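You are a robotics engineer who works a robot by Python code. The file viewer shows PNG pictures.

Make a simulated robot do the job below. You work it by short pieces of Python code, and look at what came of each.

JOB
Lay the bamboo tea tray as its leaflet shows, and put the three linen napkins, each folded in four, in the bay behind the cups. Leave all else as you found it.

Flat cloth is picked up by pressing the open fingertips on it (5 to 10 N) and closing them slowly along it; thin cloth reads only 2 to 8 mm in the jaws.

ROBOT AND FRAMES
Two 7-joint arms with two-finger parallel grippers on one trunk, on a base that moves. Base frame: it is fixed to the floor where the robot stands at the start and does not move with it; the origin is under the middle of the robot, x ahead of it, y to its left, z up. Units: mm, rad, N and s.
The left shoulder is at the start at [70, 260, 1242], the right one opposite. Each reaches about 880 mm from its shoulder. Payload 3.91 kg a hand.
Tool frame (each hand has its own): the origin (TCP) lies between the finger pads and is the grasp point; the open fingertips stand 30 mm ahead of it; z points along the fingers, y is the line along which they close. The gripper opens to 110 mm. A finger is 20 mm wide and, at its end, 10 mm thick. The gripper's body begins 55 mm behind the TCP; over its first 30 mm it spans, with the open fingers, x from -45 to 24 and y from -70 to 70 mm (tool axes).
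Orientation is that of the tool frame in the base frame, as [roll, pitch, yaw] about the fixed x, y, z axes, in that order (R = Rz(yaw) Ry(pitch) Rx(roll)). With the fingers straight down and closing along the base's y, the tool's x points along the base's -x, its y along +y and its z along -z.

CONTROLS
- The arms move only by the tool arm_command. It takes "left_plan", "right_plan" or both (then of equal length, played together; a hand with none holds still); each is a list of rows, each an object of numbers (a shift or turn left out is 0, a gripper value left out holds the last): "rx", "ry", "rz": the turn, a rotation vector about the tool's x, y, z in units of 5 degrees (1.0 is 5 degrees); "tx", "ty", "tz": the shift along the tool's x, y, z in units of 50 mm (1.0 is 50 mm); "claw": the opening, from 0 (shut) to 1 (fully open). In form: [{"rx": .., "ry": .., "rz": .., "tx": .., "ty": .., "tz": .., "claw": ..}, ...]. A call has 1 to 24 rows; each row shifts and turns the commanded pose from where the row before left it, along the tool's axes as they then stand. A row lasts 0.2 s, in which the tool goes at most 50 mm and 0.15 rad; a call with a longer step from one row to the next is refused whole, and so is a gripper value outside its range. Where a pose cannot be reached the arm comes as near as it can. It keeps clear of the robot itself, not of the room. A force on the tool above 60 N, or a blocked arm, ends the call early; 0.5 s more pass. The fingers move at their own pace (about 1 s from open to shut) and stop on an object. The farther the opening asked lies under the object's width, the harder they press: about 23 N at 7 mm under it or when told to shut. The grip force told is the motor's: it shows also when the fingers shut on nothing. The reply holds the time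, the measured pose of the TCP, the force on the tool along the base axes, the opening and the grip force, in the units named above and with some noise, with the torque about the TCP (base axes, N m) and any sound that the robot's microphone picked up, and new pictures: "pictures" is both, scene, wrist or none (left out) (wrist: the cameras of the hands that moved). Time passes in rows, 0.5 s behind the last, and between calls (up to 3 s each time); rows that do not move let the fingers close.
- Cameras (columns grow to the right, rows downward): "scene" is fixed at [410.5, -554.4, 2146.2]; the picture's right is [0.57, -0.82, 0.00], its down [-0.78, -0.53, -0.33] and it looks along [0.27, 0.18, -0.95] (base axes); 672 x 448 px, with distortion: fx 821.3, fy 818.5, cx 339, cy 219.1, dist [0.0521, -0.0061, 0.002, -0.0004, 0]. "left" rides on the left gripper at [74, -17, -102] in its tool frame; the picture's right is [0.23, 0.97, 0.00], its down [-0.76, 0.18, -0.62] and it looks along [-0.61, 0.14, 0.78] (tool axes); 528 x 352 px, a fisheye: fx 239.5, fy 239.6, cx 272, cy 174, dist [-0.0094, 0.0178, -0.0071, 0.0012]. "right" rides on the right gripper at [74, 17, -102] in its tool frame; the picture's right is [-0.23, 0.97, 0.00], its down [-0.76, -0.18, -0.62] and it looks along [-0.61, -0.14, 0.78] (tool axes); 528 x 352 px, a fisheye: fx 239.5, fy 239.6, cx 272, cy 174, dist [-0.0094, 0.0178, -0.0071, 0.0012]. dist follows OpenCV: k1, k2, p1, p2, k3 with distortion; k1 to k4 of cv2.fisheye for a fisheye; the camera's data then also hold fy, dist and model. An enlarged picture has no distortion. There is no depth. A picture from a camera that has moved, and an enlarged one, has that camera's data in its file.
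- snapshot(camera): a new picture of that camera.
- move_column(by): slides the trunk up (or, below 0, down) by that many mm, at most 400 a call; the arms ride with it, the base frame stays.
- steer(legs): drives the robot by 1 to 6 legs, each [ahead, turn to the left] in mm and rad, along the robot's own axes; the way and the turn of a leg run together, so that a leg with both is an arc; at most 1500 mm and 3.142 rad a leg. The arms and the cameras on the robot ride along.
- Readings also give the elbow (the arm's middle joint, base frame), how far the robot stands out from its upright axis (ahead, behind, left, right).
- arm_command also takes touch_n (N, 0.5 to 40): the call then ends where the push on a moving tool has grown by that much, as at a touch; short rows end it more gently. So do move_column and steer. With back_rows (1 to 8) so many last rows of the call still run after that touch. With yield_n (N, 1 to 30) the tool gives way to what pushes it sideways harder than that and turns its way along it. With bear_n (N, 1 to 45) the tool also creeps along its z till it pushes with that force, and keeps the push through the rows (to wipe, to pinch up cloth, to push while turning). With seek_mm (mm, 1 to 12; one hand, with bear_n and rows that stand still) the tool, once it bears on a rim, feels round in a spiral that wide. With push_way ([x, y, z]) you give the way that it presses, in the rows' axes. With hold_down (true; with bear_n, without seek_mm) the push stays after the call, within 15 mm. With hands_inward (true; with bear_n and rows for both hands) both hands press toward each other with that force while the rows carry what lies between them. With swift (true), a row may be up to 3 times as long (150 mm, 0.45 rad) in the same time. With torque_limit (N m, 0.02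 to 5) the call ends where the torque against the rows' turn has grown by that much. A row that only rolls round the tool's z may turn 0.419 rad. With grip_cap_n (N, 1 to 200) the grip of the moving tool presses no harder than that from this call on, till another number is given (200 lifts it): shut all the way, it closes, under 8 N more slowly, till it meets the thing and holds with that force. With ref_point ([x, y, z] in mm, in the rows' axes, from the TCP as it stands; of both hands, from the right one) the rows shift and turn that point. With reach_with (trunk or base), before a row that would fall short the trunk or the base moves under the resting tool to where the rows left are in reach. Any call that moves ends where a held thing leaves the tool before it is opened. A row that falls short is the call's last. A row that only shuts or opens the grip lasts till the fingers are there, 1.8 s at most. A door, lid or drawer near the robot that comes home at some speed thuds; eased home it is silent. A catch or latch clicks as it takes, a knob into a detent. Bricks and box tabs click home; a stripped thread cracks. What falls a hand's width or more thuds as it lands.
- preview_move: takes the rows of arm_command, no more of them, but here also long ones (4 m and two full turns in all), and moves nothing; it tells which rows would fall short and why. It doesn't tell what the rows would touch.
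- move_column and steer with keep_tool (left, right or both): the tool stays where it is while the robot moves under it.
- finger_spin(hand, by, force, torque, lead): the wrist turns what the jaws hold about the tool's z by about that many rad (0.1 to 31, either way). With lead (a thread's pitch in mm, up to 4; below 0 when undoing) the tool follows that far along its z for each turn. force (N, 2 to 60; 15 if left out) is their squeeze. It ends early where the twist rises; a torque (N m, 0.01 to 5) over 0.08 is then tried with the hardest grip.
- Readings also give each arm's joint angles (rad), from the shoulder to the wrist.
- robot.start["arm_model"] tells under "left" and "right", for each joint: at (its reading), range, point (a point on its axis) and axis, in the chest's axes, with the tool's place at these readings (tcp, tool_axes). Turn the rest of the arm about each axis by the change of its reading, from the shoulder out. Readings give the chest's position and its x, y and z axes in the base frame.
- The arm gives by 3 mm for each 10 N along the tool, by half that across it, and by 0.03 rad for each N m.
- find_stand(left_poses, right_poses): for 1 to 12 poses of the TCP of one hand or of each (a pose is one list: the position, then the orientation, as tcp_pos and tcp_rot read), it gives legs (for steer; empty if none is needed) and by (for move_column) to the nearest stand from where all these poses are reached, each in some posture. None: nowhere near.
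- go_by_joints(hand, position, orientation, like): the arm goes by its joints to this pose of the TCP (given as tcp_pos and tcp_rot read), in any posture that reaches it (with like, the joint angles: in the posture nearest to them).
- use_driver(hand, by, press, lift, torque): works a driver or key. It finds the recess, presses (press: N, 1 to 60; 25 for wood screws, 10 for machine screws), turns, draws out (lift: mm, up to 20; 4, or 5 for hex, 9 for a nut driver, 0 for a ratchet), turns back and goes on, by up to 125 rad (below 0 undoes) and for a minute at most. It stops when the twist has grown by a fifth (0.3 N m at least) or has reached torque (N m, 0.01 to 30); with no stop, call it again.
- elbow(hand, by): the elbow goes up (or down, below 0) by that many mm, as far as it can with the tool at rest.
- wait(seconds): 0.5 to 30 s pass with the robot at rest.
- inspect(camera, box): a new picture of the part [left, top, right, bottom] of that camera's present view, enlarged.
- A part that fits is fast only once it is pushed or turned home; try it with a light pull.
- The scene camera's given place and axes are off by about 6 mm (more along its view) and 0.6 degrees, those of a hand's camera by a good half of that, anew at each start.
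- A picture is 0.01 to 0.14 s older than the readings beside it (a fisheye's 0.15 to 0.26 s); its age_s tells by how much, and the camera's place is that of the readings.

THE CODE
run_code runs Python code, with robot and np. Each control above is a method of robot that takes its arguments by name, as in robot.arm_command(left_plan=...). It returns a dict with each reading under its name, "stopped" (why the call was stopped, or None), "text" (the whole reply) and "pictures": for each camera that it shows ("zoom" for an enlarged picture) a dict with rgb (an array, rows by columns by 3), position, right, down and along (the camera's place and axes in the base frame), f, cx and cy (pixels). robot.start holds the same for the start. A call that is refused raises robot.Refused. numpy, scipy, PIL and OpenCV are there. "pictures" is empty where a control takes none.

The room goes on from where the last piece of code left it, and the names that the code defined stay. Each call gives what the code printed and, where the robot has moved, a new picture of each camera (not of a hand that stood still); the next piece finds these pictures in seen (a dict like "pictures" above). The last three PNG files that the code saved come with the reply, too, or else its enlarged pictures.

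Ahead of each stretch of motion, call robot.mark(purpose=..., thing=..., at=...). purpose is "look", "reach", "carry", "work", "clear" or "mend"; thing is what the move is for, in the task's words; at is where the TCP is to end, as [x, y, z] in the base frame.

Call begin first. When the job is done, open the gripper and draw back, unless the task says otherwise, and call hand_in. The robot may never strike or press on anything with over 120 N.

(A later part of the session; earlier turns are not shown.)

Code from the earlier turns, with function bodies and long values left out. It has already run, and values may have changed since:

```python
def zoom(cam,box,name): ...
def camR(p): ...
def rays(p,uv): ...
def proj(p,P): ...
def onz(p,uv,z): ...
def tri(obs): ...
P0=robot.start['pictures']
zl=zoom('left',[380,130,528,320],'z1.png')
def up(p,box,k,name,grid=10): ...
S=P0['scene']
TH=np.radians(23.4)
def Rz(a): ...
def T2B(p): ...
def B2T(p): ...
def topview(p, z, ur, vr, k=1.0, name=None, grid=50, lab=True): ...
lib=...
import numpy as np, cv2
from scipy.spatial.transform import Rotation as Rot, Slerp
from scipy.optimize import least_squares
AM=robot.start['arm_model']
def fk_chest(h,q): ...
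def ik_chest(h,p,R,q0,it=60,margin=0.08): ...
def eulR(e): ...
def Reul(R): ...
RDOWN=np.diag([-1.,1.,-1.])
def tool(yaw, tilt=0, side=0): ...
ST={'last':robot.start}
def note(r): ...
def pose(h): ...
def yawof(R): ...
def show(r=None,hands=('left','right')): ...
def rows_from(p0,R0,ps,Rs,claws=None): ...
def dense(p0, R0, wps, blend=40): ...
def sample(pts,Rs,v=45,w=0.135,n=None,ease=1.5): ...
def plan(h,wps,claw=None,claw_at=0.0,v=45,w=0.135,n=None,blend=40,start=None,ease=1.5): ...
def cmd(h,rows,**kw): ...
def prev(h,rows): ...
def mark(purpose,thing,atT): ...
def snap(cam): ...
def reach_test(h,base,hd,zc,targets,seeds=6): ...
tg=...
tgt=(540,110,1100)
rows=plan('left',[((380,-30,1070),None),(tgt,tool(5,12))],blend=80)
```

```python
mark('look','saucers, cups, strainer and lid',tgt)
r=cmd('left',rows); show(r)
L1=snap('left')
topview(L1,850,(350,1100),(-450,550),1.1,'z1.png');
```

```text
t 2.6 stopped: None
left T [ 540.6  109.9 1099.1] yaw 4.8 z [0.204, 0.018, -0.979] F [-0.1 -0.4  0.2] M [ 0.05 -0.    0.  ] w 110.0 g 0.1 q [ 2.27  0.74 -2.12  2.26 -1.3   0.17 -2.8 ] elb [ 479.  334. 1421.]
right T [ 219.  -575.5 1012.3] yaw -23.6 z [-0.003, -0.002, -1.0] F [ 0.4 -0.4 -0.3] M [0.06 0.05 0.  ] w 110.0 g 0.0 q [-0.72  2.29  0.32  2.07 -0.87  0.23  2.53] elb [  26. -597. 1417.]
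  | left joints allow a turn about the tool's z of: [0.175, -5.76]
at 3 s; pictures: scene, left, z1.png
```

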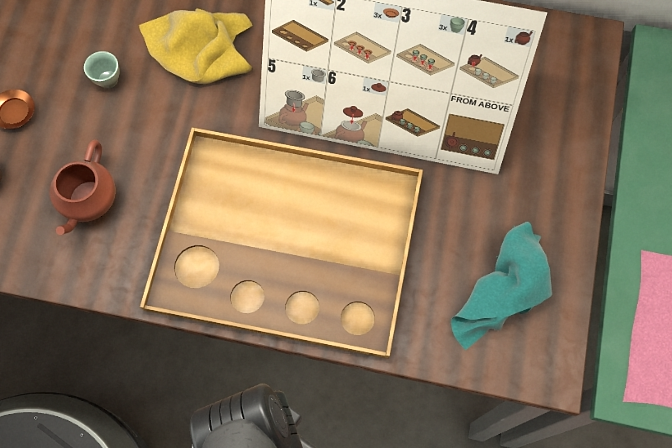

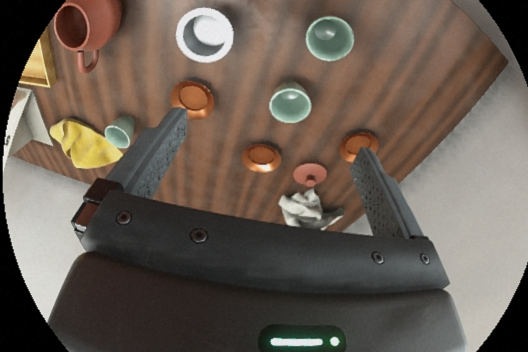

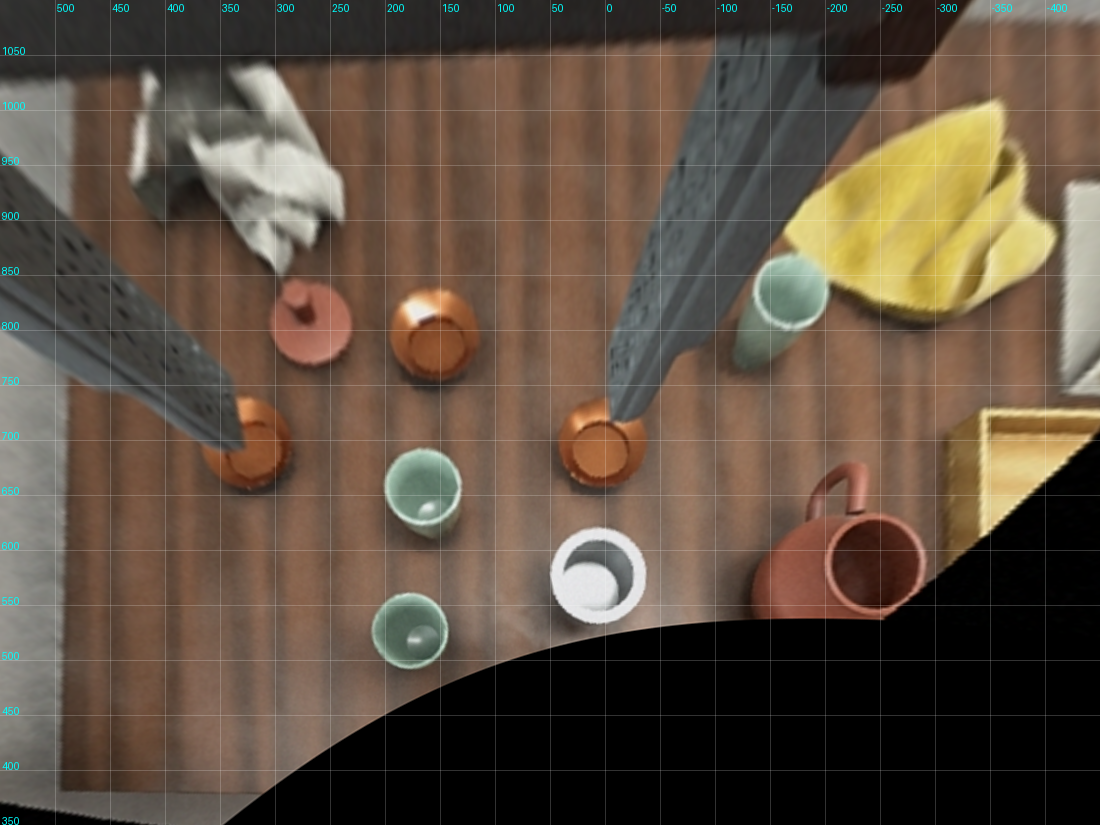

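```python
ZL={}
ZL['pot']=zoom('left',[45,0,135,80],'z1.png')
ZL['str']=zoom('left',[160,0,250,125],'z2.png')
ZL['lid']=zoom('left',[235,125,345,235],'z3.png')
for k,z in ZL.items(): print(k,z['f'],z['cx'],z['cy'],z['rgb'].shape,z['along'])
```

```text
pot 315.5 676.5 676.5 (528, 528, 3) [ 0.6   0.48 -0.64]
str 680.4 511.2 669.3 (528, 528, 3) [ 0.6   0.48 -0.64]
lid 1091.8 174.8 234.0 (528, 528, 3) [ 0.6   0.48 -0.64]
at 3 s; pictures: z1.png, z2.png, z3.png
```

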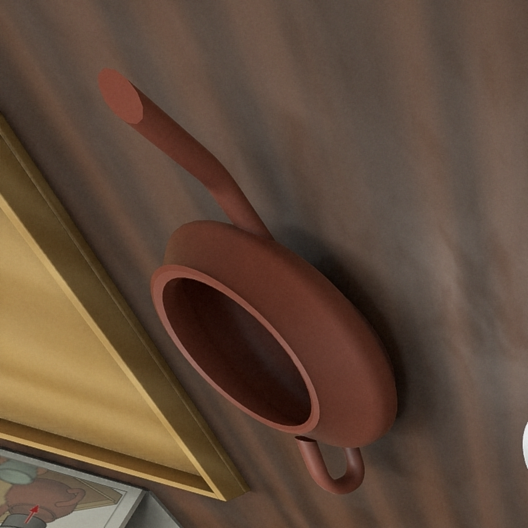

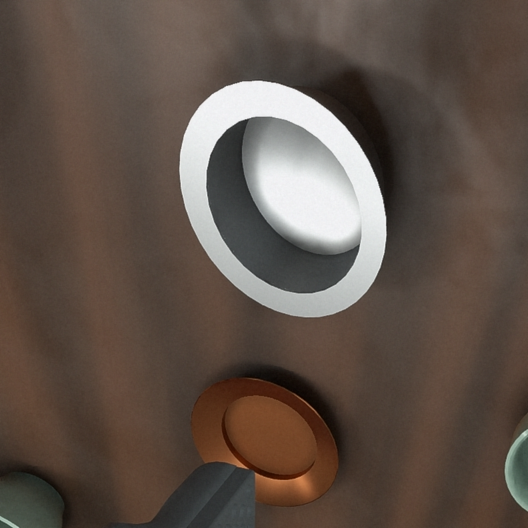

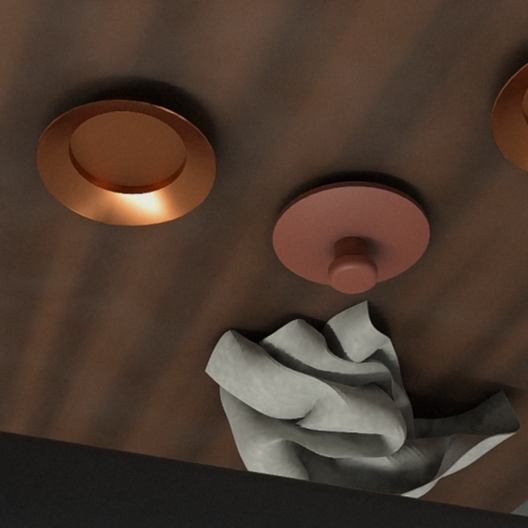

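```python
lib2=r'''
from PIL import Image, ImageDraw
from scipy import ndimage as ndi
def zoomat(cam,p,cT,rad,hz=0):
    a=np.linspace(0,2*np.pi,24); c=np.array(cT,float)
    ring=np.c_[np.cos(a)*rad,np.sin(a)*rad,0*a]
    q=proj(p,T2B(np.r_[c+ring,c+ring+[0,0,-hz]]))
    H,W=p['rgb'].shape[:2]
    b=[max(0,q[:,0].min()),max(0,q[:,1].min()),min(W,q[:,0].max()),min(H,q[:,1].max())]
    z=dict(robot.inspect(camera=cam,box=[int(round(x)) for x in b])['pictures']['zoom']); z['cam']=cam
    z['tool']=pose(cam) if cam!='scene' else None
    return z
def rect(p,cT,half,k):
    u,v,z=cT
    return topview(p,z,(u-half,u+half),(v-half,v+half),k)
def sheet(ims,name,cols=4):
    h=max(i.shape[0] for i in ims); w=max(i.shape[1] for i in ims); cols=min(cols,len(ims)); rows=(len(ims)+cols-1)//cols
    S_=np.zeros((h*rows,w*cols,3),np.uint8)
    for n,i in enumerate(ims): S_[n//cols*h:n//cols*h+i.shape[0],n%cols*w:n%cols*w+i.shape[1]]=i
    Image.fromarray(S_).save(name)
def gridded(im,cT,half,k,step=10,label=''):
    I=Image.fromarray(im.copy()); d=ImageDraw.Draw(I,'RGBA'); u,v,z=cT; n=im.shape[0]
    for a in np.arange(np.ceil((u-half)/step)*step,u+half,step):
        y=(u+half-a)*k; d.line([0,y,n,y],fill=(255,255,255,35))
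        if a%(2*step)==0: d.text((1,y-10),'%d'%a,fill=(0,255,255,255))
    for a in np.arange(np.ceil((v-half)/step)*step,v+half,step):
        x=(v+half-a)*k; d.line([x,0,x,n],fill=(255,255,255,35))
        if a%(2*step)==0: d.text((x+1,n-11),'%d'%a,fill=(0,255,255,255))
    d.text((40,2),label,fill=(255,255,0,255))
    return np.array(I)
'''
exec(lib2)
obj={'sA':(685,5,862),'sB':(783,153,862),'sC':(690,317,862),'cA':(785,-130,898),'cB':(520,168,898),'cC':(632,160,898),'str':(563,18,890),'lid':(795,263,860),'pot':(565,-158,925)}
ZL={k:zoomat('left',L1,c,60 if k!='pot' else 100,c[2]-850) for k,c in obj.items()}
sheet([gridded(rect(ZL[k],obj[k],55,3.5),obj[k],55,3.5,label=k) for k in obj],'z1.png',3)
ZS={k:zoomat('scene',S,obj[k],60 if k!='pot' else 100,obj[k][2]-850) for k in ('sA','cA','pot')}
sheet([gridded(rect(ZS[k],obj[k],55,3.5),obj[k],55,3.5,label=k) for k in ZS],'z2.png',3)
Image.fromarray(ZS['pot']['rgb']).save('z3.png')
```

```text
at 3 s; pictures: z1.png, z2.png, z3.png
```

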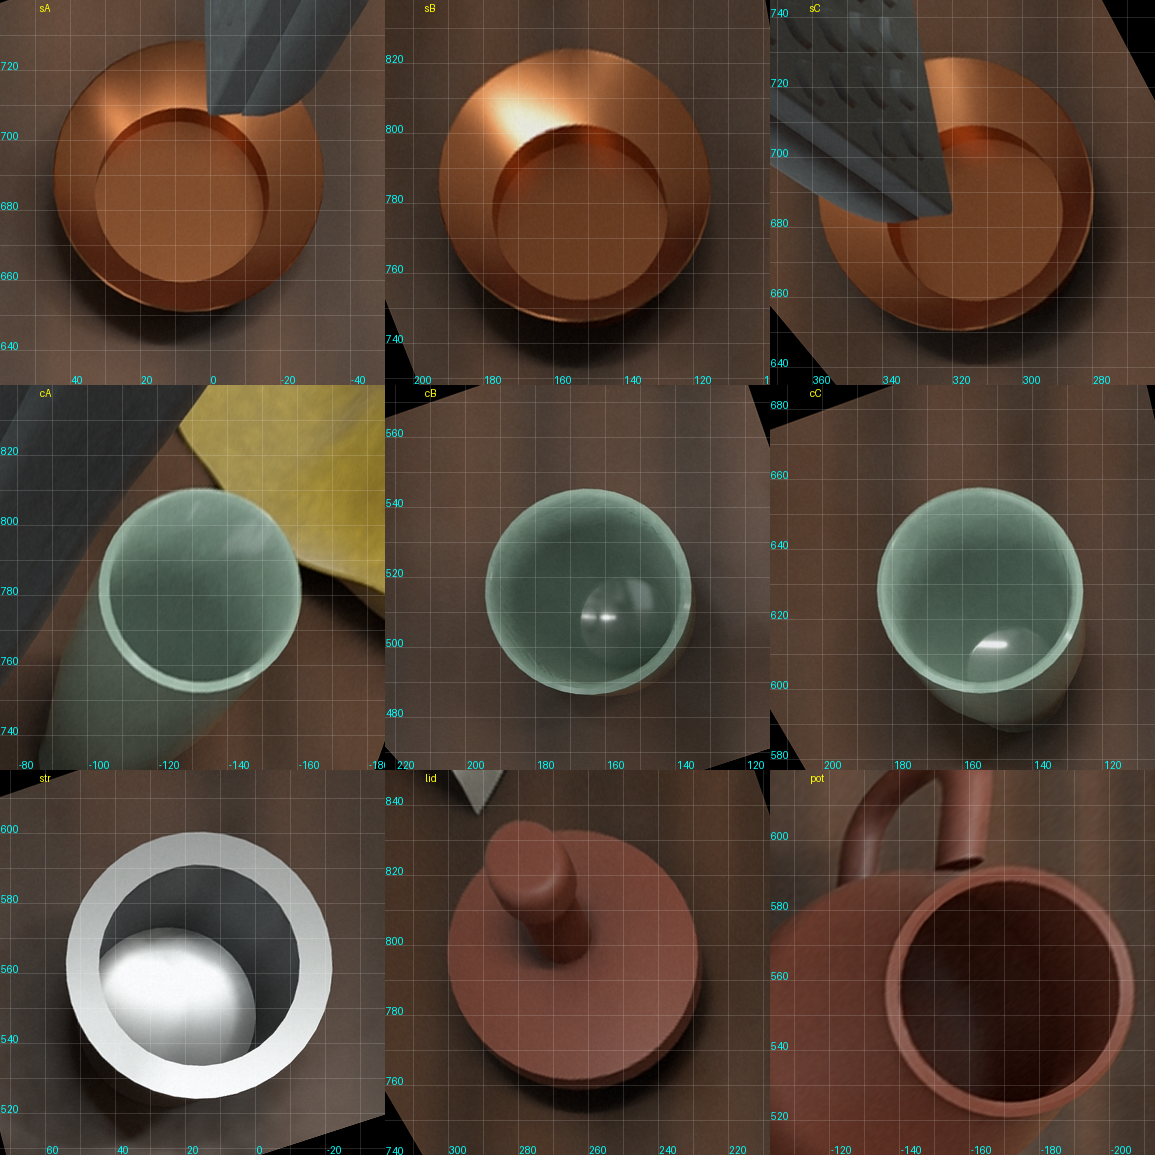

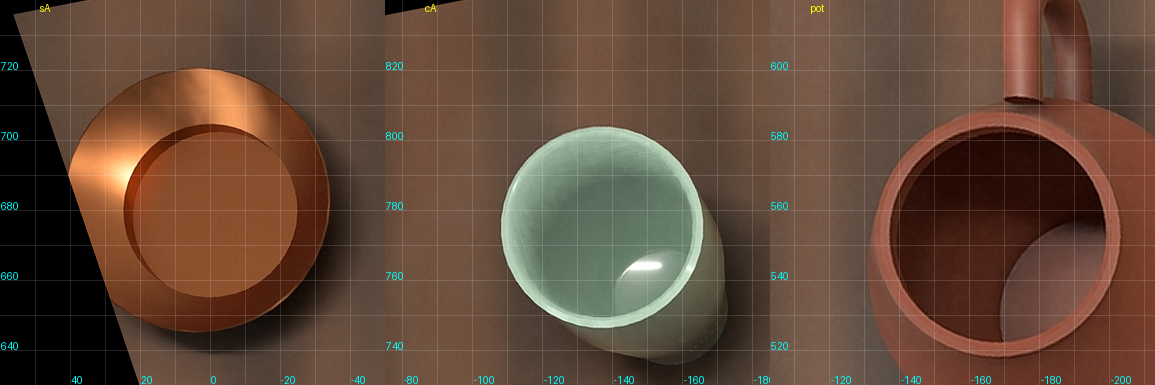

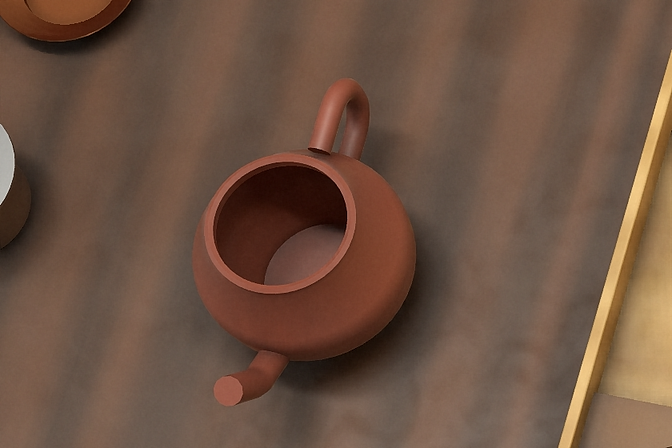

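```python
lib3=r'''
OBS=[]; CAL={c:np.zeros(6) for c in ('scene','left','right')}
def corr(p,cam=None,x=None):
    cam=cam or p['cam']; x=CAL[cam] if x is None else x
    R=camR(p); R2=Rot.from_rotvec(x[:3]/1000).as_matrix()@R
    q=dict(p); q['right'],q['down'],q['along']=R2; q['position']=np.array(p['position'])+R.T@x[3:]
    return q
def fitcirc(xy):
    A=np.c_[2*xy,np.ones(len(xy))]; s=np.linalg.lstsq(A,(xy**2).sum(1),rcond=None)[0]
    return s[:2],np.sqrt(s[2]+s[:2]@s[:2])
def edge(p,cT,r,tol=3.0,sign=0,arc=None,n=120,sm=0.25,thr=0.35):
    # returns pixel points on a horizontal circle's edge, and the circle in that plane
    c=np.array(cT[:2],float); z=cT[2]; a=np.linspace(0,2*np.pi,n,endpoint=False)
    if arc is not None:
        d=np.degrees(a); m=np.zeros(n,bool)
        for lo,hi in arc: m|=((d-lo)%360)<=((hi-lo)%360)
        a=a[m]
    D=np.c_[np.cos(a),np.sin(a)]; img=p['rgb'].astype(np.float32); rng=np.random.default_rng(0)
    for it,t in enumerate((tol,min(tol,0.9))):
        rr=r+np.arange(-t-1,t+1.01,0.1)
        P=c+D[:,None,:]*rr[None,:,None]
        q=proj(p,T2B(np.c_[P.reshape(-1,2),np.full(P.shape[0]*P.shape[1],z)])).astype(np.float32).reshape(len(a),-1,2)
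        ok=((q[...,0]>1)&(q[...,1]>1)&(q[...,0]<img.shape[1]-2)&(q[...,1]<img.shape[0]-2)).all(1)
        s=cv2.remap(img,q[...,0],q[...,1],cv2.INTER_CUBIC)
        g=ndi.gaussian_filter1d(s,sm*10,axis=1,order=1)
        G=np.linalg.norm(g,axis=2) if sign==0 else sign*g.sum(2)
        G[:,:10]=-1e9;G[:,-10:]=-1e9
        j=G.argmax(1); xy=(c+D*rr[j][:,None])[ok]
        best=None
        for k in range(300):
            i=rng.choice(len(xy),3,replace=False); cc,r2=fitcirc(xy[i])
            if not np.isfinite(r2): continue
            inl=np.abs(np.linalg.norm(xy-cc,axis=1)-r2)<thr
            if best is None or inl.sum()>best.sum(): best=inl
        c,r=fitcirc(xy[best])
    px=proj(p,T2B(np.c_[xy[best],np.full(best.sum(),z)]))
    return px,c,r,best.mean()
def addc(name,p,cT,r,vid=None,draw=None,**kw):
    pc=corr(p); px,c,r2,fr=edge(pc,cT,r,**kw)
    OBS.append(dict(name=name,p={k:v for k,v in p.items() if k!='rgb'},px=px,kind='c',vid=vid or (p['cam'],tuple(np.round(p['position'],0)))))
    print('%-6s %-5s c=%s r=%.2f z=%.1f inl=%.2f'%(name,p['cam'],c.round(2),r2,cT[2],fr))
    if draw is not None:
        half=r2+10;k=150/half; im=rect(pc,(c[0],c[1],cT[2]),half,k).copy()
        for x in B2T(onz(pc,px,cT[2])): cv2.circle(im,(int(round((c[1]+half-x[1])*k)),int(round((c[0]+half-x[0])*k))),1,(0,0,255),-1)
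        cv2.putText(im,name+' '+p['cam'],(3,12),0,0.45,(255,255,0)); draw.append(im)
    return c,r2
def addp(name,p,uv,cam=None):
    p={k:v for k,v in p.items() if k!='rgb'}
    if cam: p['cam']=cam
    OBS.append(dict(name=name,p=p,px=np.array([uv],float),kind='p',vid=(p['cam'],tuple(np.round(p['position'],0)))))
LM={}   # name -> dict(c=[u,v,z], r=, grp=)
def bundle(priors={},verbose=True):
    names=[n for n in LM if any(o['name']==n for o in OBS)]
    idx={};x0=[]
    def var(k,v):
        if k not in idx: idx[k]=len(x0); x0.append(v)
    for c in CAL:
        for i in range(6): var((c,i),CAL[c][i])
    obs=[o for o in OBS if o['name'] in LM]
    vids=sorted({o['vid'] for o in obs if o['vid'][0]!='scene'})
    for v in vids:
        for i in range(6): var((v,i),0.)
    for n in names:
        l=LM[n]; var((n,'u'),l['c'][0]); var((n,'v'),l['c'][1]); var((l.get('zg',n),'z'),l['c'][2])
        if l.get('r'): var((l.get('rg',n),'r'),l['r'])
    for o in obs:
        if 'd' not in o:
            d=rays(o['p'],o['px'])@camR(o['p']).T
            o['d']=d[np.linspace(0,len(d)-1,min(len(d),16)).astype(int)]
    def res(x,split=False):
        out=[]
        for o in obs:
            cam=o['p']['cam']; xc=x[idx[(cam,0)]:idx[(cam,0)]+6].copy()
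            if cam!='scene': xc+=x[idx[(o['vid'],0)]:idx[(o['vid'],0)]+6]
            pc=corr(o['p'],cam,xc); l=LM[o['name']]; n=o['name']
            c=np.array([x[idx[(n,'u')]],x[idx[(n,'v')]],x[idx[(l.get('zg',n),'z')]]])
            d=B2T(o['d']@camR(pc)); C=B2T(pc['position'])
            if o['kind']=='c':
                X=C+d*((c[2]-C[2])/d[:,2])[:,None]
                out.append((np.linalg.norm(X[:,:2]-c[:2],axis=1)-x[idx[(l.get('rg',n),'r')]])/l.get('sig',0.4))
            else:
                out.append(np.cross(c-C,d[0])/o.get('sig',1.0))
        if split: return out
        for c in CAL:
            xc=x[idx[(c,0)]:idx[(c,0)]+6]; out.append(xc/(np.array([7,7,7,4,4,7]) if c=='scene' else np.array([4,4,4,2.2,2.2,3])))
        for v in vids: out.append(x[idx[(v,0)]:idx[(v,0)]+6]/np.array([1,1,1,.5,.5,.5]))
        for k,(m,s) in priors.items():
            if k in idx: out.append([(x[idx[k]]-m)/s])
        for n in names:
            l=LM[n]; out.append([(x[idx[(l.get('zg',n),'z')]]-l['c'][2])/50])
        for f in EXTRA: out.append(f({c:x[idx[(c,0)]:idx[(c,0)]+6] for c in CAL}))
        return np.concatenate(out)
    s=least_squares(res,np.array(x0,float),loss='soft_l1',f_scale=2.0,x_scale=1.0); x=s.x
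    sd=np.sqrt(np.diag(np.linalg.pinv(s.jac.T@s.jac)))
    for c in CAL: CAL[c]=x[idx[(c,0)]:idx[(c,0)]+6].copy()
    for n in names:
        l=LM[n]; ii=[idx[(n,'u')],idx[(n,'v')],idx[(l.get('zg',n),'z')]]; l['c']=x[ii].copy(); l['sd']=sd[ii]
        if l.get('r'): l['r']=x[idx[(l.get('rg',n),'r')]]
    if verbose:
        for c in CAL: print(c,CAL[c],'sd',sd[idx[(c,0)]:idx[(c,0)]+6])
        rs=res(x,True)
        for n in names: print('%-6s'%n,LM[n]['c'].round(1),'r',np.round(LM[n].get('r') or 0,2),'sd',LM[n]['sd'].round(1),'rms',[round(float(np.sqrt(np.mean(r**2))),1) for r,o in zip(rs,obs) if o['name']==n])
        print('view offsets',[x[idx[(v,0)]:idx[(v,0)]+6].round(1).tolist() for v in vids][-4:])
EXTRA=[]
'''
exec(lib3)
dr=[]
g={'sA':((689.5,6,862),38.5),'sB':((785,154,862),38.7),'sC':((689.5,319,862),39),'cA':((781.5,-132,898),29),'cB':((516,165,898),29.3),'cC':((628,155,898),29.3),'str':((562,16,890),38),'lid':((795,265,860),35.5),'pot':((557,-171.5,925),35.5)}
for k,(c,r_) in g.items(): addc(k,ZL[k],c,r_,draw=dr,tol=1.8)
addc('sA',ZS['sA'],(683,2.5,862),37.6,draw=dr,tol=1.8)
addc('cA',ZS['cA'],(775,-137,898),28.7,draw=dr,tol=1.5)
addc('pot',ZS['pot'],(553,-168,925),35,draw=dr,tol=1.5)
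sheet(dr,'z1.png',4)
hol={'hP':(470,-378,860),'h1':(437,-467,860),'h2':(437,-557,860),'h3':(437,-647,860)}
ZH={k:zoomat('scene',S,c,48) for k,c in hol.items()}
sheet([gridded(rect(ZH[k],hol[k],50,4),hol[k],50,4,label=k) for k in hol],'z2.png',2)
```

```text
sA     left  c=[689.79   6.27] r=38.74 z=862.0 inl=0.88
sB     left  c=[784.96 153.86] r=38.88 z=862.0 inl=0.92
sC     left  c=[689.57 318.81] r=39.05 z=862.0 inl=0.79
cA     left  c=[ 781.47 -132.09] r=29.10 z=898.0 inl=0.99
cB     left  c=[516.09 165.05] r=29.44 z=898.0 inl=1.00
cC     left  c=[628.45 155.12] r=29.40 z=898.0 inl=1.00
str    left  c=[562.34  16.24] r=38.06 z=890.0 inl=1.00
lid    left  c=[797.3  264.53] r=35.66 z=860.0 inl=0.96
pot    left  c=[ 556.76 -171.35] r=35.65 z=925.0 inl=0.97
sA     scene c=[682.94   3.6 ] r=37.71 z=862.0 inl=0.99
cA     scene c=[ 775.19 -136.89] r=28.81 z=898.0 inl=1.00
pot    scene c=[ 553.21 -167.9 ] r=35.02 z=925.0 inl=0.97
at 3 s; pictures: z1.png, z2.png
```

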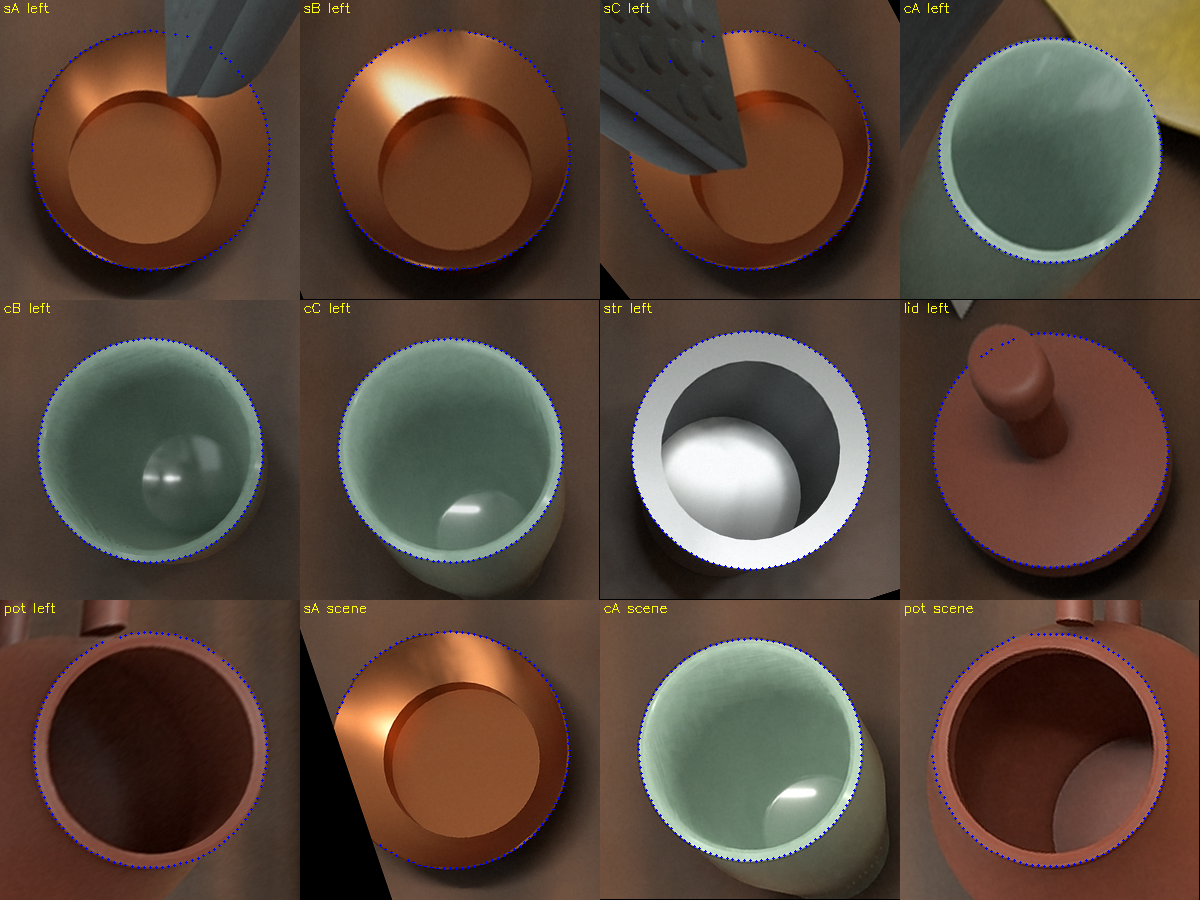

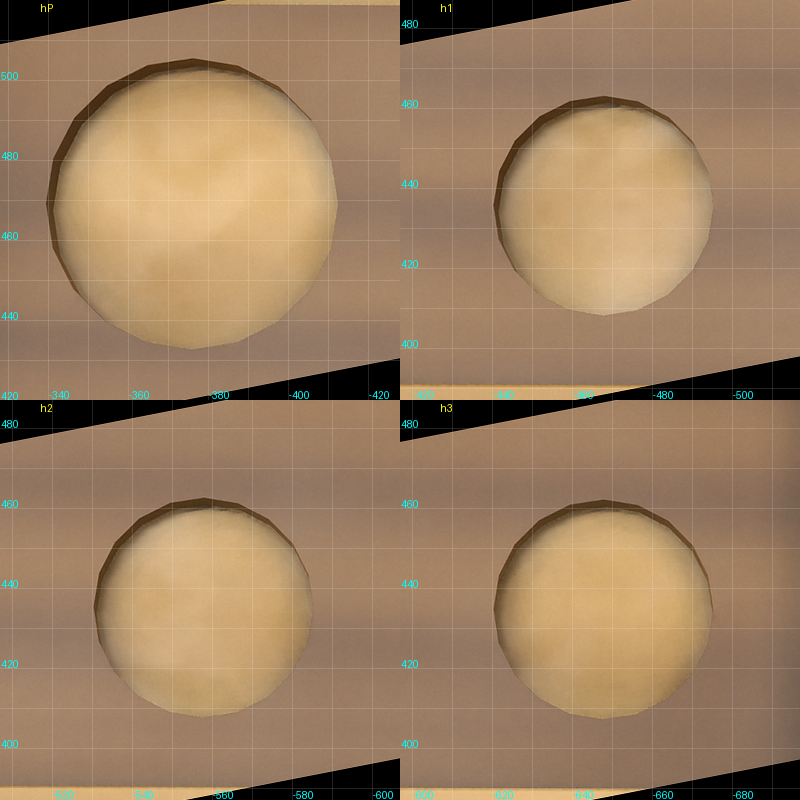

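```python
dr=[]
for k,c,r_ in (('hP',(469,-376,860),36.2),('h1',(435.6,-468,860),27.2),('h2',(435.3,-558,860),27.2),('h3',(434.7,-648,860),27.2)):
    addc(k,ZH[k],c,r_,draw=dr,tol=1.0,thr=0.45)
    LM[k]=dict(c=np.array(c),r=r_,zg='holes',rg='hole' if k!='hP' else 'hP')
for k,(c,r_) in g.items():
    grp={'s':'sau','c':'cup'}.get(k[0]) if len(k)==2 else k
    LM[k]=dict(c=np.array(c),r=r_,zg=grp,rg=grp)
L0=dict(P0['left'],cam='left'); R0=dict(P0['right'],cam='right'); zl['cam']='left'; S['cam']='scene'; L1['cam']='left'
for k in ('cB','sC'): dr.append(gridded(rect(zl,g[k][0],50,3),g[k][0],50,3,label=k))
dr.append(gridded(rect(R0,LM['hP']['c'],50,3),LM['hP']['c'],50,3,label='hP R0'))
dr.append(gridded(rect(L0,LM['h3']['c'],50,3),LM['h3']['c'],50,3,label='h3 L0'))
sheet(dr,'z1.png',4)
cor={'FL':(386.4,-310.3,874),'BL':(701,-311,874),'BR':(700.7,-709,874),'FR':(384,-707,874)}
ZC={k:zoomat('scene',S,c,40) for k,c in cor.items()}
ZCL=zoomat('left',L1,cor['BL'],40)
sheet([gridded(rect(ZC[k],cor[k],25,6),cor[k],25,6,5,label=k) for k in cor]+[gridded(rect(ZCL,cor['BL'],25,6),cor['BL'],25,6,5,label='BL L1'),gridded(rect(R0,cor['FL'],25,6),cor['FL'],25,6,5,label='FL R0'),gridded(rect(R0,cor['BL'],25,6),cor['BL'],25,6,5,label='BL R0'),gridded(rect(L0,cor['FR'],25,6),cor['FR'],25,6,5,label='FR L0')],'z2.png',4)
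```

```text
hP     scene c=[ 469.17 -375.84] r=36.15 z=860.0 inl=0.98
h1     scene c=[ 435.72 -467.75] r=27.26 z=860.0 inl=0.98
h2     scene c=[ 435.27 -557.73] r=27.25 z=860.0 inl=0.97
h3     scene c=[ 434.81 -647.7 ] r=27.24 z=860.0 inl=0.97
at 3 s; pictures: z1.png, z2.png
```

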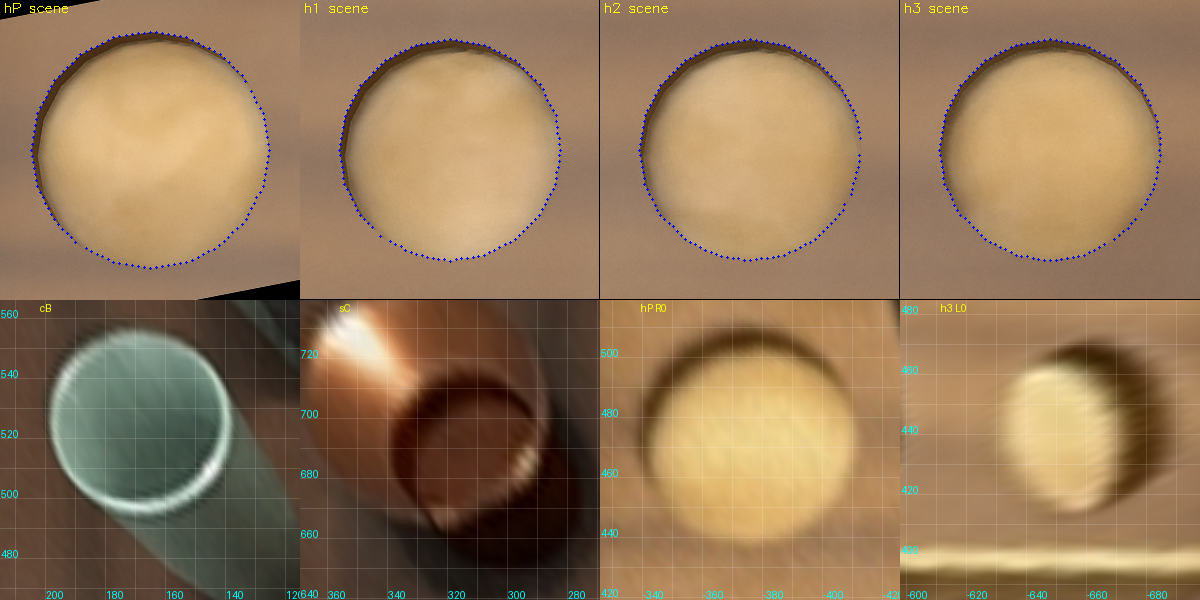

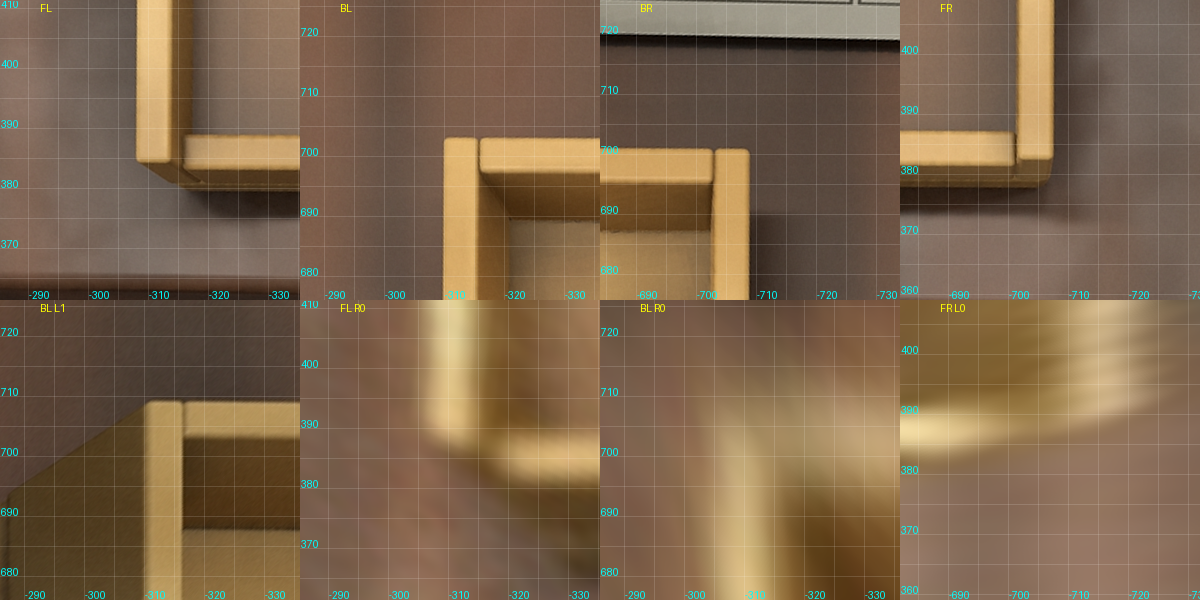

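```python
def addpT(name,p,uvz):  # a point read off a rectified (uncorrected) view
    addp(name,p,proj(p,T2B(uvz))[0])
for k,uv in (('FL',(384.4,-307.7)),('BL',(703,-309.9)),('BR',(700.8,-709.1)),('FR',(382.5,-707.6))):
    addpT(k,ZC[k],uv+(874,)); LM[k]=dict(c=np.array(uv+(874,)),zg='rim')
addpT('BL',ZCL,(709.1,-310.2,874))
addpT('FL',R0,(387,-306.5,874)); OBS[-1]['sig']=2
addpT('BL',R0,(709,-304,874)); OBS[-1]['sig']=2
addpT('FR',L0,(392,-720,874)); OBS[-1]['sig']=2.5
dr=[]
addc('cB',zl,(525.5,168,898),30.3,draw=dr,tol=1.5,sign=-1,thr=0.6)
addc('hP',R0,(474,-377,860),36,draw=dr,tol=1.5,arc=[(120,240)],thr=0.6); OBS.pop()
addpT('hP',R0,(474,-377,860)); OBS[-1]['sig']=1.5
addpT('h3',L0,(443,-659,860)); OBS[-1]['sig']=2.5
bundle()
sheet(dr,'z1.png')
```

```text
cB     left  c=[525.6  168.41] r=30.18 z=898.0 inl=0.86
hP     right c=[ 477.4  -375.15] r=39.10 z=860.0 inl=0.70
scene [-4.24  1.72  4.92  2.05  1.16 -3.98] sd [2.53 2.75 2.68 3.54 3.26 4.33]
left [-4.22  2.56  6.6  -0.07 -1.88  0.37] sd [1.9  2.06 2.01 1.6  1.64 2.34]
right [ 0.07 -0.54 -2.18  0.93  0.42 -1.62] sd [3.7  3.59 3.73 2.1  1.85 2.64]
hP     [ 471.3 -375.5  864.6] r 36.2 sd [2.7 2.2 3.3] rms [0.3, 0.7]
h1     [ 438.3 -467.6  864.6] r 27.27 sd [2.7 2.3 3.3] rms [0.3]
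h2     [ 438.3 -557.6  864.6] r 27.27 sd [2.9 2.5 3.3] rms [0.3]
h3     [ 438.3 -647.5  864.6] r 27.27 sd [3.1 2.7 3.3] rms [0.4, 0.1]
sA     [683.2   5.4 867.6] r 37.82 sd [2.6 2.  2.8] rms [0.3, 0.4]
sB     [774.6 149.7 867.6] r 37.82 sd [2.9 2.2 2.8] rms [0.3]
sC     [680.5 309.3 867.6] r 37.82 sd [2.5 2.3 2.8] rms [0.3]
cA     [ 778.5 -132.8  899.2] r 29.01 sd [2.9 2.2 2.6] rms [0.2, 0.1]
cB     [513.7 161.3 899.2] r 29.01 sd [2.  1.7 2.6] rms [0.1, 0.8]
cC     [624.5 151.7 899.2] r 29.01 sd [2.3 1.9 2.6] rms [0.1]
str    [560.   14.2 891.4] r 37.72 sd [19.  12.1 49.9] rms [0.1]
lid    [786.2 257.4 864.9] r 34.62 sd [52.8 27.3 49.7] rms [0.2]
pot    [ 553.5 -167.6  931.3] r 34.94 sd [2.3 1.8 2.5] rms [0.2, 0.2]
FL     [ 385.8 -307.8  878.7] r 0 sd [2.4 2.2 2.8] rms [0.1, 0.2]
BL     [ 705.2 -307.5  878.7] r 0 sd [3.1 2.3 2.8] rms [0.3, 0.1, 0.6]
BR     [ 705.  -707.7  878.7] r 0 sd [3.8 3.3 2.8] rms [0.0]
FR     [ 386.4 -707.7  878.7] r 0 sd [3.2 3.  2.8] rms [0.2, 0.5]
view offsets [[-0.4, 0.2, -0.0, 0.1, -0.1, 0.1], [0.1, -0.0, 0.3, -0.1, -0.0, -0.1], [0.0, -0.0, -0.1, 0.0, 0.0, -0.0]]
at 3 s; pictures: z1.png
```

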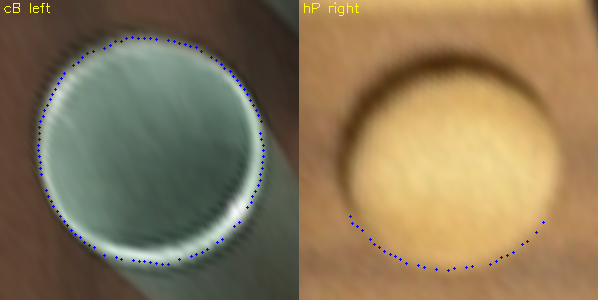

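```python
def sideview(p,cT,half,zr,k=5,label=''):
    p=corr(p); C=B2T(p['position']); d=np.array(cT[:2])-C[:2]; d/=np.linalg.norm(d); s=np.array([d[1],-d[0]])
    W=int(2*half*k);H=int((zr[1]-zr[0])*k)
    xx,zz=np.meshgrid(-half+np.arange(W)/k,zr[1]-np.arange(H)/k)
    P=np.c_[cT[0]+s[0]*xx.ravel(),cT[1]+s[1]*xx.ravel(),zz.ravel()]
    q=proj(p,T2B(P)).astype(np.float32)
    I=Image.fromarray(cv2.remap(p['rgb'],q[:,0].reshape(H,W),q[:,1].reshape(H,W),cv2.INTER_CUBIC)); dd=ImageDraw.Draw(I,'RGBA')
    for z in range(int(np.ceil(zr[0]/10)*10),int(zr[1]),10):
        y=(zr[1]-z)*k; dd.line([0,y,W,y],fill=(255,255,255,45)); dd.text((1,y-10),str(z),fill=(0,255,255,255))
    for x in range(-int(half//10)*10,int(half),10):
        X=(x+half)*k; dd.line([X,0,X,H],fill=(255,255,255,45)); dd.text((X+1,H-11),str(x),fill=(0,255,255,255))
    dd.text((40,2),label,fill=(255,255,0,255))
    return np.array(I)
sheet([sideview(ZL['pot'],LM['pot']['c'],110,(810,990),3.2,'pot L1'),gridded(rect(corr(ZS['pot']),(553.5,-167.6,895),100,3),(553.5,-167.6,895),100,3,label='pot scene z895')],'z1.png',2)
sheet([sideview(ZL['cA'],LM['cA']['c'],45,(830,930),5,'cA'),sideview(ZL['lid'],LM['lid']['c'],45,(830,930),5,'lid'),sideview(zl,LM['cB']['c'],45,(830,930),5,'cB L0')],'z2.png',3)
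Image.fromarray(ZL['pot']['rgb']).save('z3.png')
```

```text
at 3 s; pictures: z1.png, z2.png, z3.png
```

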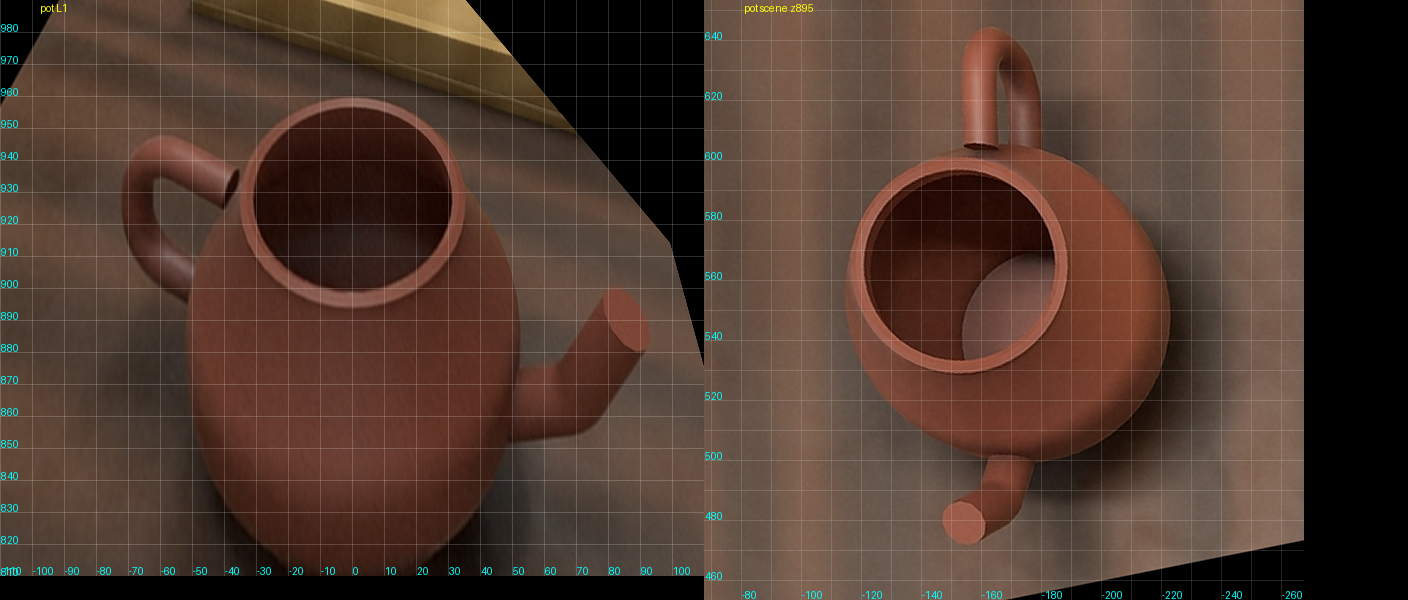

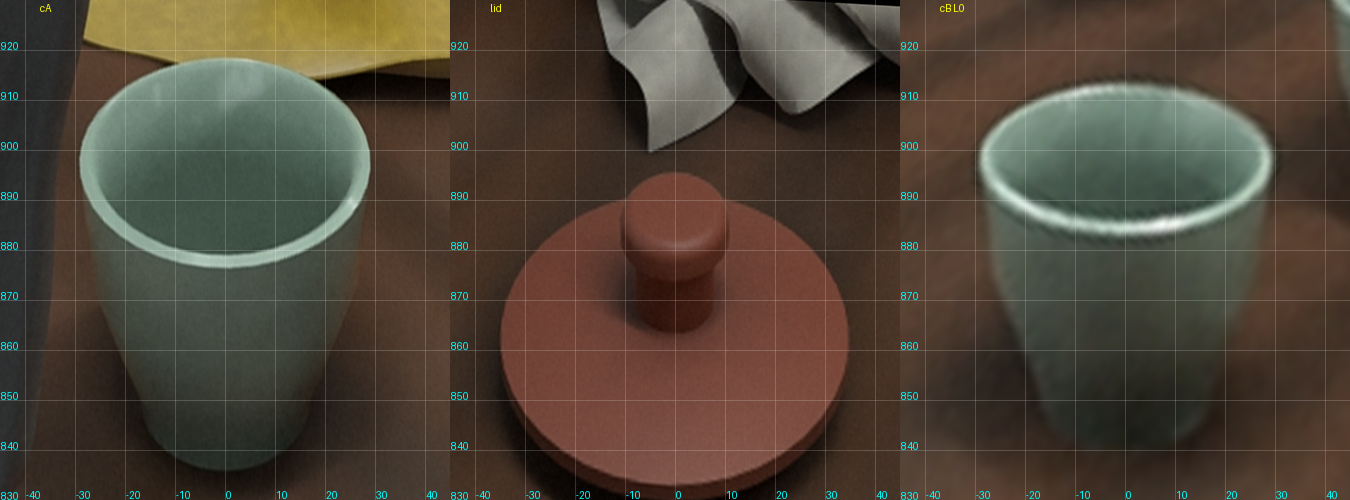

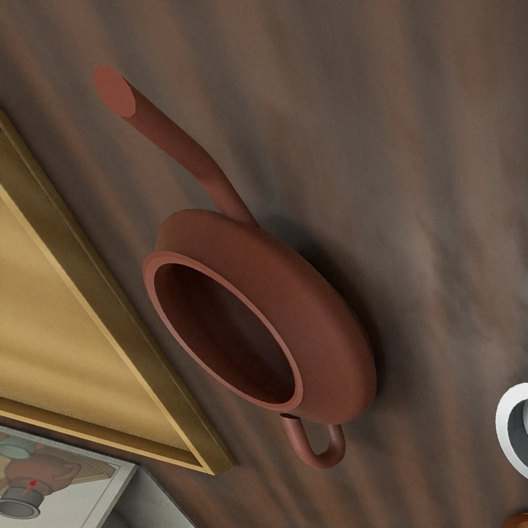

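```python
def tipzoom(h,sgn,w=None):
    p,R=pose(h); w=w if w is not None else ST['last'][h+'_grip_width']
    cam=snap(h); c=p+R@np.array([0,sgn*(w/2+3),22])
    q=proj(cam,c)[0]; b=[int(q[0]-45),int(q[1]-45),int(q[0]+45),int(q[1]+45)]
    z=dict(robot.inspect(camera=h,box=b)['pictures']['zoom']); z['cam']=h; z['tool']=(p,R)
    im=z['rgb'].copy()
    for x in (-10,10):
        for y in (0,10):
            qq=proj(corr(z),p+R@np.array([x,sgn*(w/2+y),30]))[0]; cv2.circle(im,(int(qq[0]),int(qq[1])),2,(255,0,0),-1); print(h,sgn,x,y,qq)
    return z,im
TZ={};ims=[]
for h in ('left','right'):
    for sg in (-1,1):
        TZ[h,sg],im=tipzoom(h,sg); ims.append((255*(im/255.)**0.7).astype(np.uint8))
sheet(ims,'z1.png',2)
```

```text
left -1 -10 0 [349.22 351.56]
left -1 -10 10 [273.82 336.38]
left -1 10 0 [350.58 215.18]
left -1 10 10 [268.44 197.22]
left 1 -10 0 [173.57 315.45]
left 1 -10 10 [239.58 328.74]
left 1 10 0 [239.36 195.39]
left 1 10 10 [310.   210.83]
right -1 -10 0 [360.85 287.91]
right -1 -10 10 [295.58 300.79]
right -1 10 0 [296.32 168.79]
right -1 10 10 [226.51 183.76]
right 1 -10 0 [177.57 330.75]
right 1 -10 10 [252.8  315.91]
right 1 10 0 [176.31 194.53]
right 1 10 10 [258.23 176.96]
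at 3 s; pictures: z1.png
```

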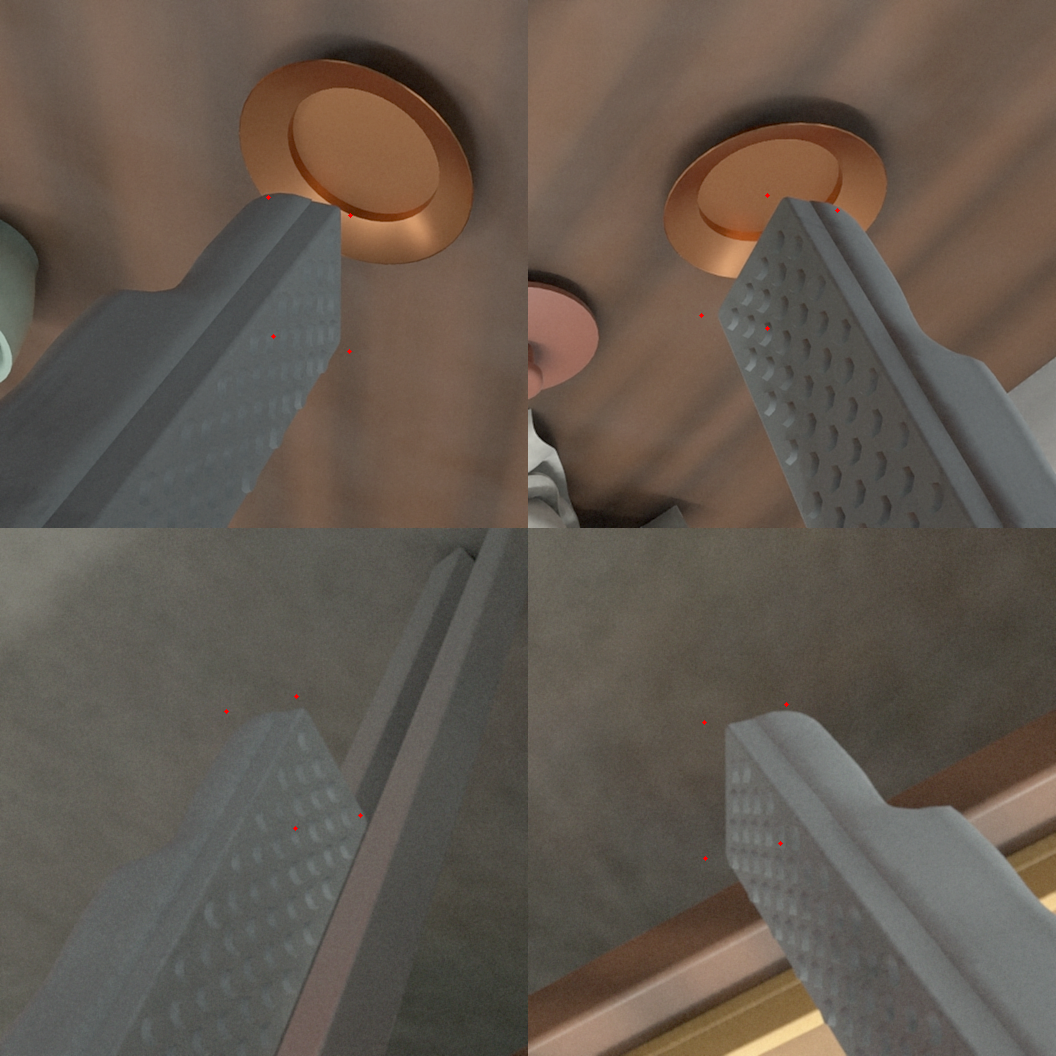

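```python
CT={}
for h in ('left','right'):
    A=[];B=[]
    for i in range(6):
        r=robot.snapshot(camera=h); c=r['pictures'][h]
        if h+'_tcp_pos' in r: note(r)
        p,R=pose(h); A.append(R.T@(c['position']-p)); B.append(camR(c)@R)
    print(h,np.array(A).round(2).tolist()); print(np.mean(B,0).round(4).tolist(),np.std(B,0).max())
    c=P0[h]; p=np.array(robot.start[h+'_tcp_pos']);R=eulR(robot.start[h+'_tcp_rot']); print(R.T@(c['position']-p),(camR(c)@R).round(4).tolist())
    CT[h]=(np.mean(A,0),np.mean(B,0))
print(r.keys())
```

```text
left [[72.72, -17.87, -101.84], [72.72, -17.87, -101.84], [72.72, -17.87, -101.84], [72.72, -17.87, -101.84], [72.72, -17.87, -101.84], [72.72, -17.87, -101.84]]
[[0.2274, 0.9738, -0.0012], [-0.7626, 0.1773, -0.6221], [-0.6055, 0.1423, 0.783]] 1.1102230246251565e-16
[  72.52  -17.25 -102.02] [[0.227, 0.9739, -0.0002], [-0.7631, 0.1777, -0.6213], [-0.6051, 0.1411, 0.7836]]
right [[74.17, 17.77, -100.72], [74.17, 17.77, -100.72], [74.17, 17.77, -100.72], [74.17, 17.77, -100.72], [74.17, 17.77, -100.72], [74.17, 17.77, -100.72]]
[[-0.2262, 0.974, -0.0003], [-0.7622, -0.1772, -0.6226], [-0.6065, -0.1407, 0.7826]] 1.1102230246251565e-16
[  74.17   17.77 -100.72] [[-0.2262, 0.974, -0.0001], [-0.7622, -0.1771, -0.6227], [-0.6066, -0.1408, 0.7825]]
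dict_keys(['stopped', 'text', 'taken', 'pictures'])
at 3 s; pictures: none, as the robot has not moved
```

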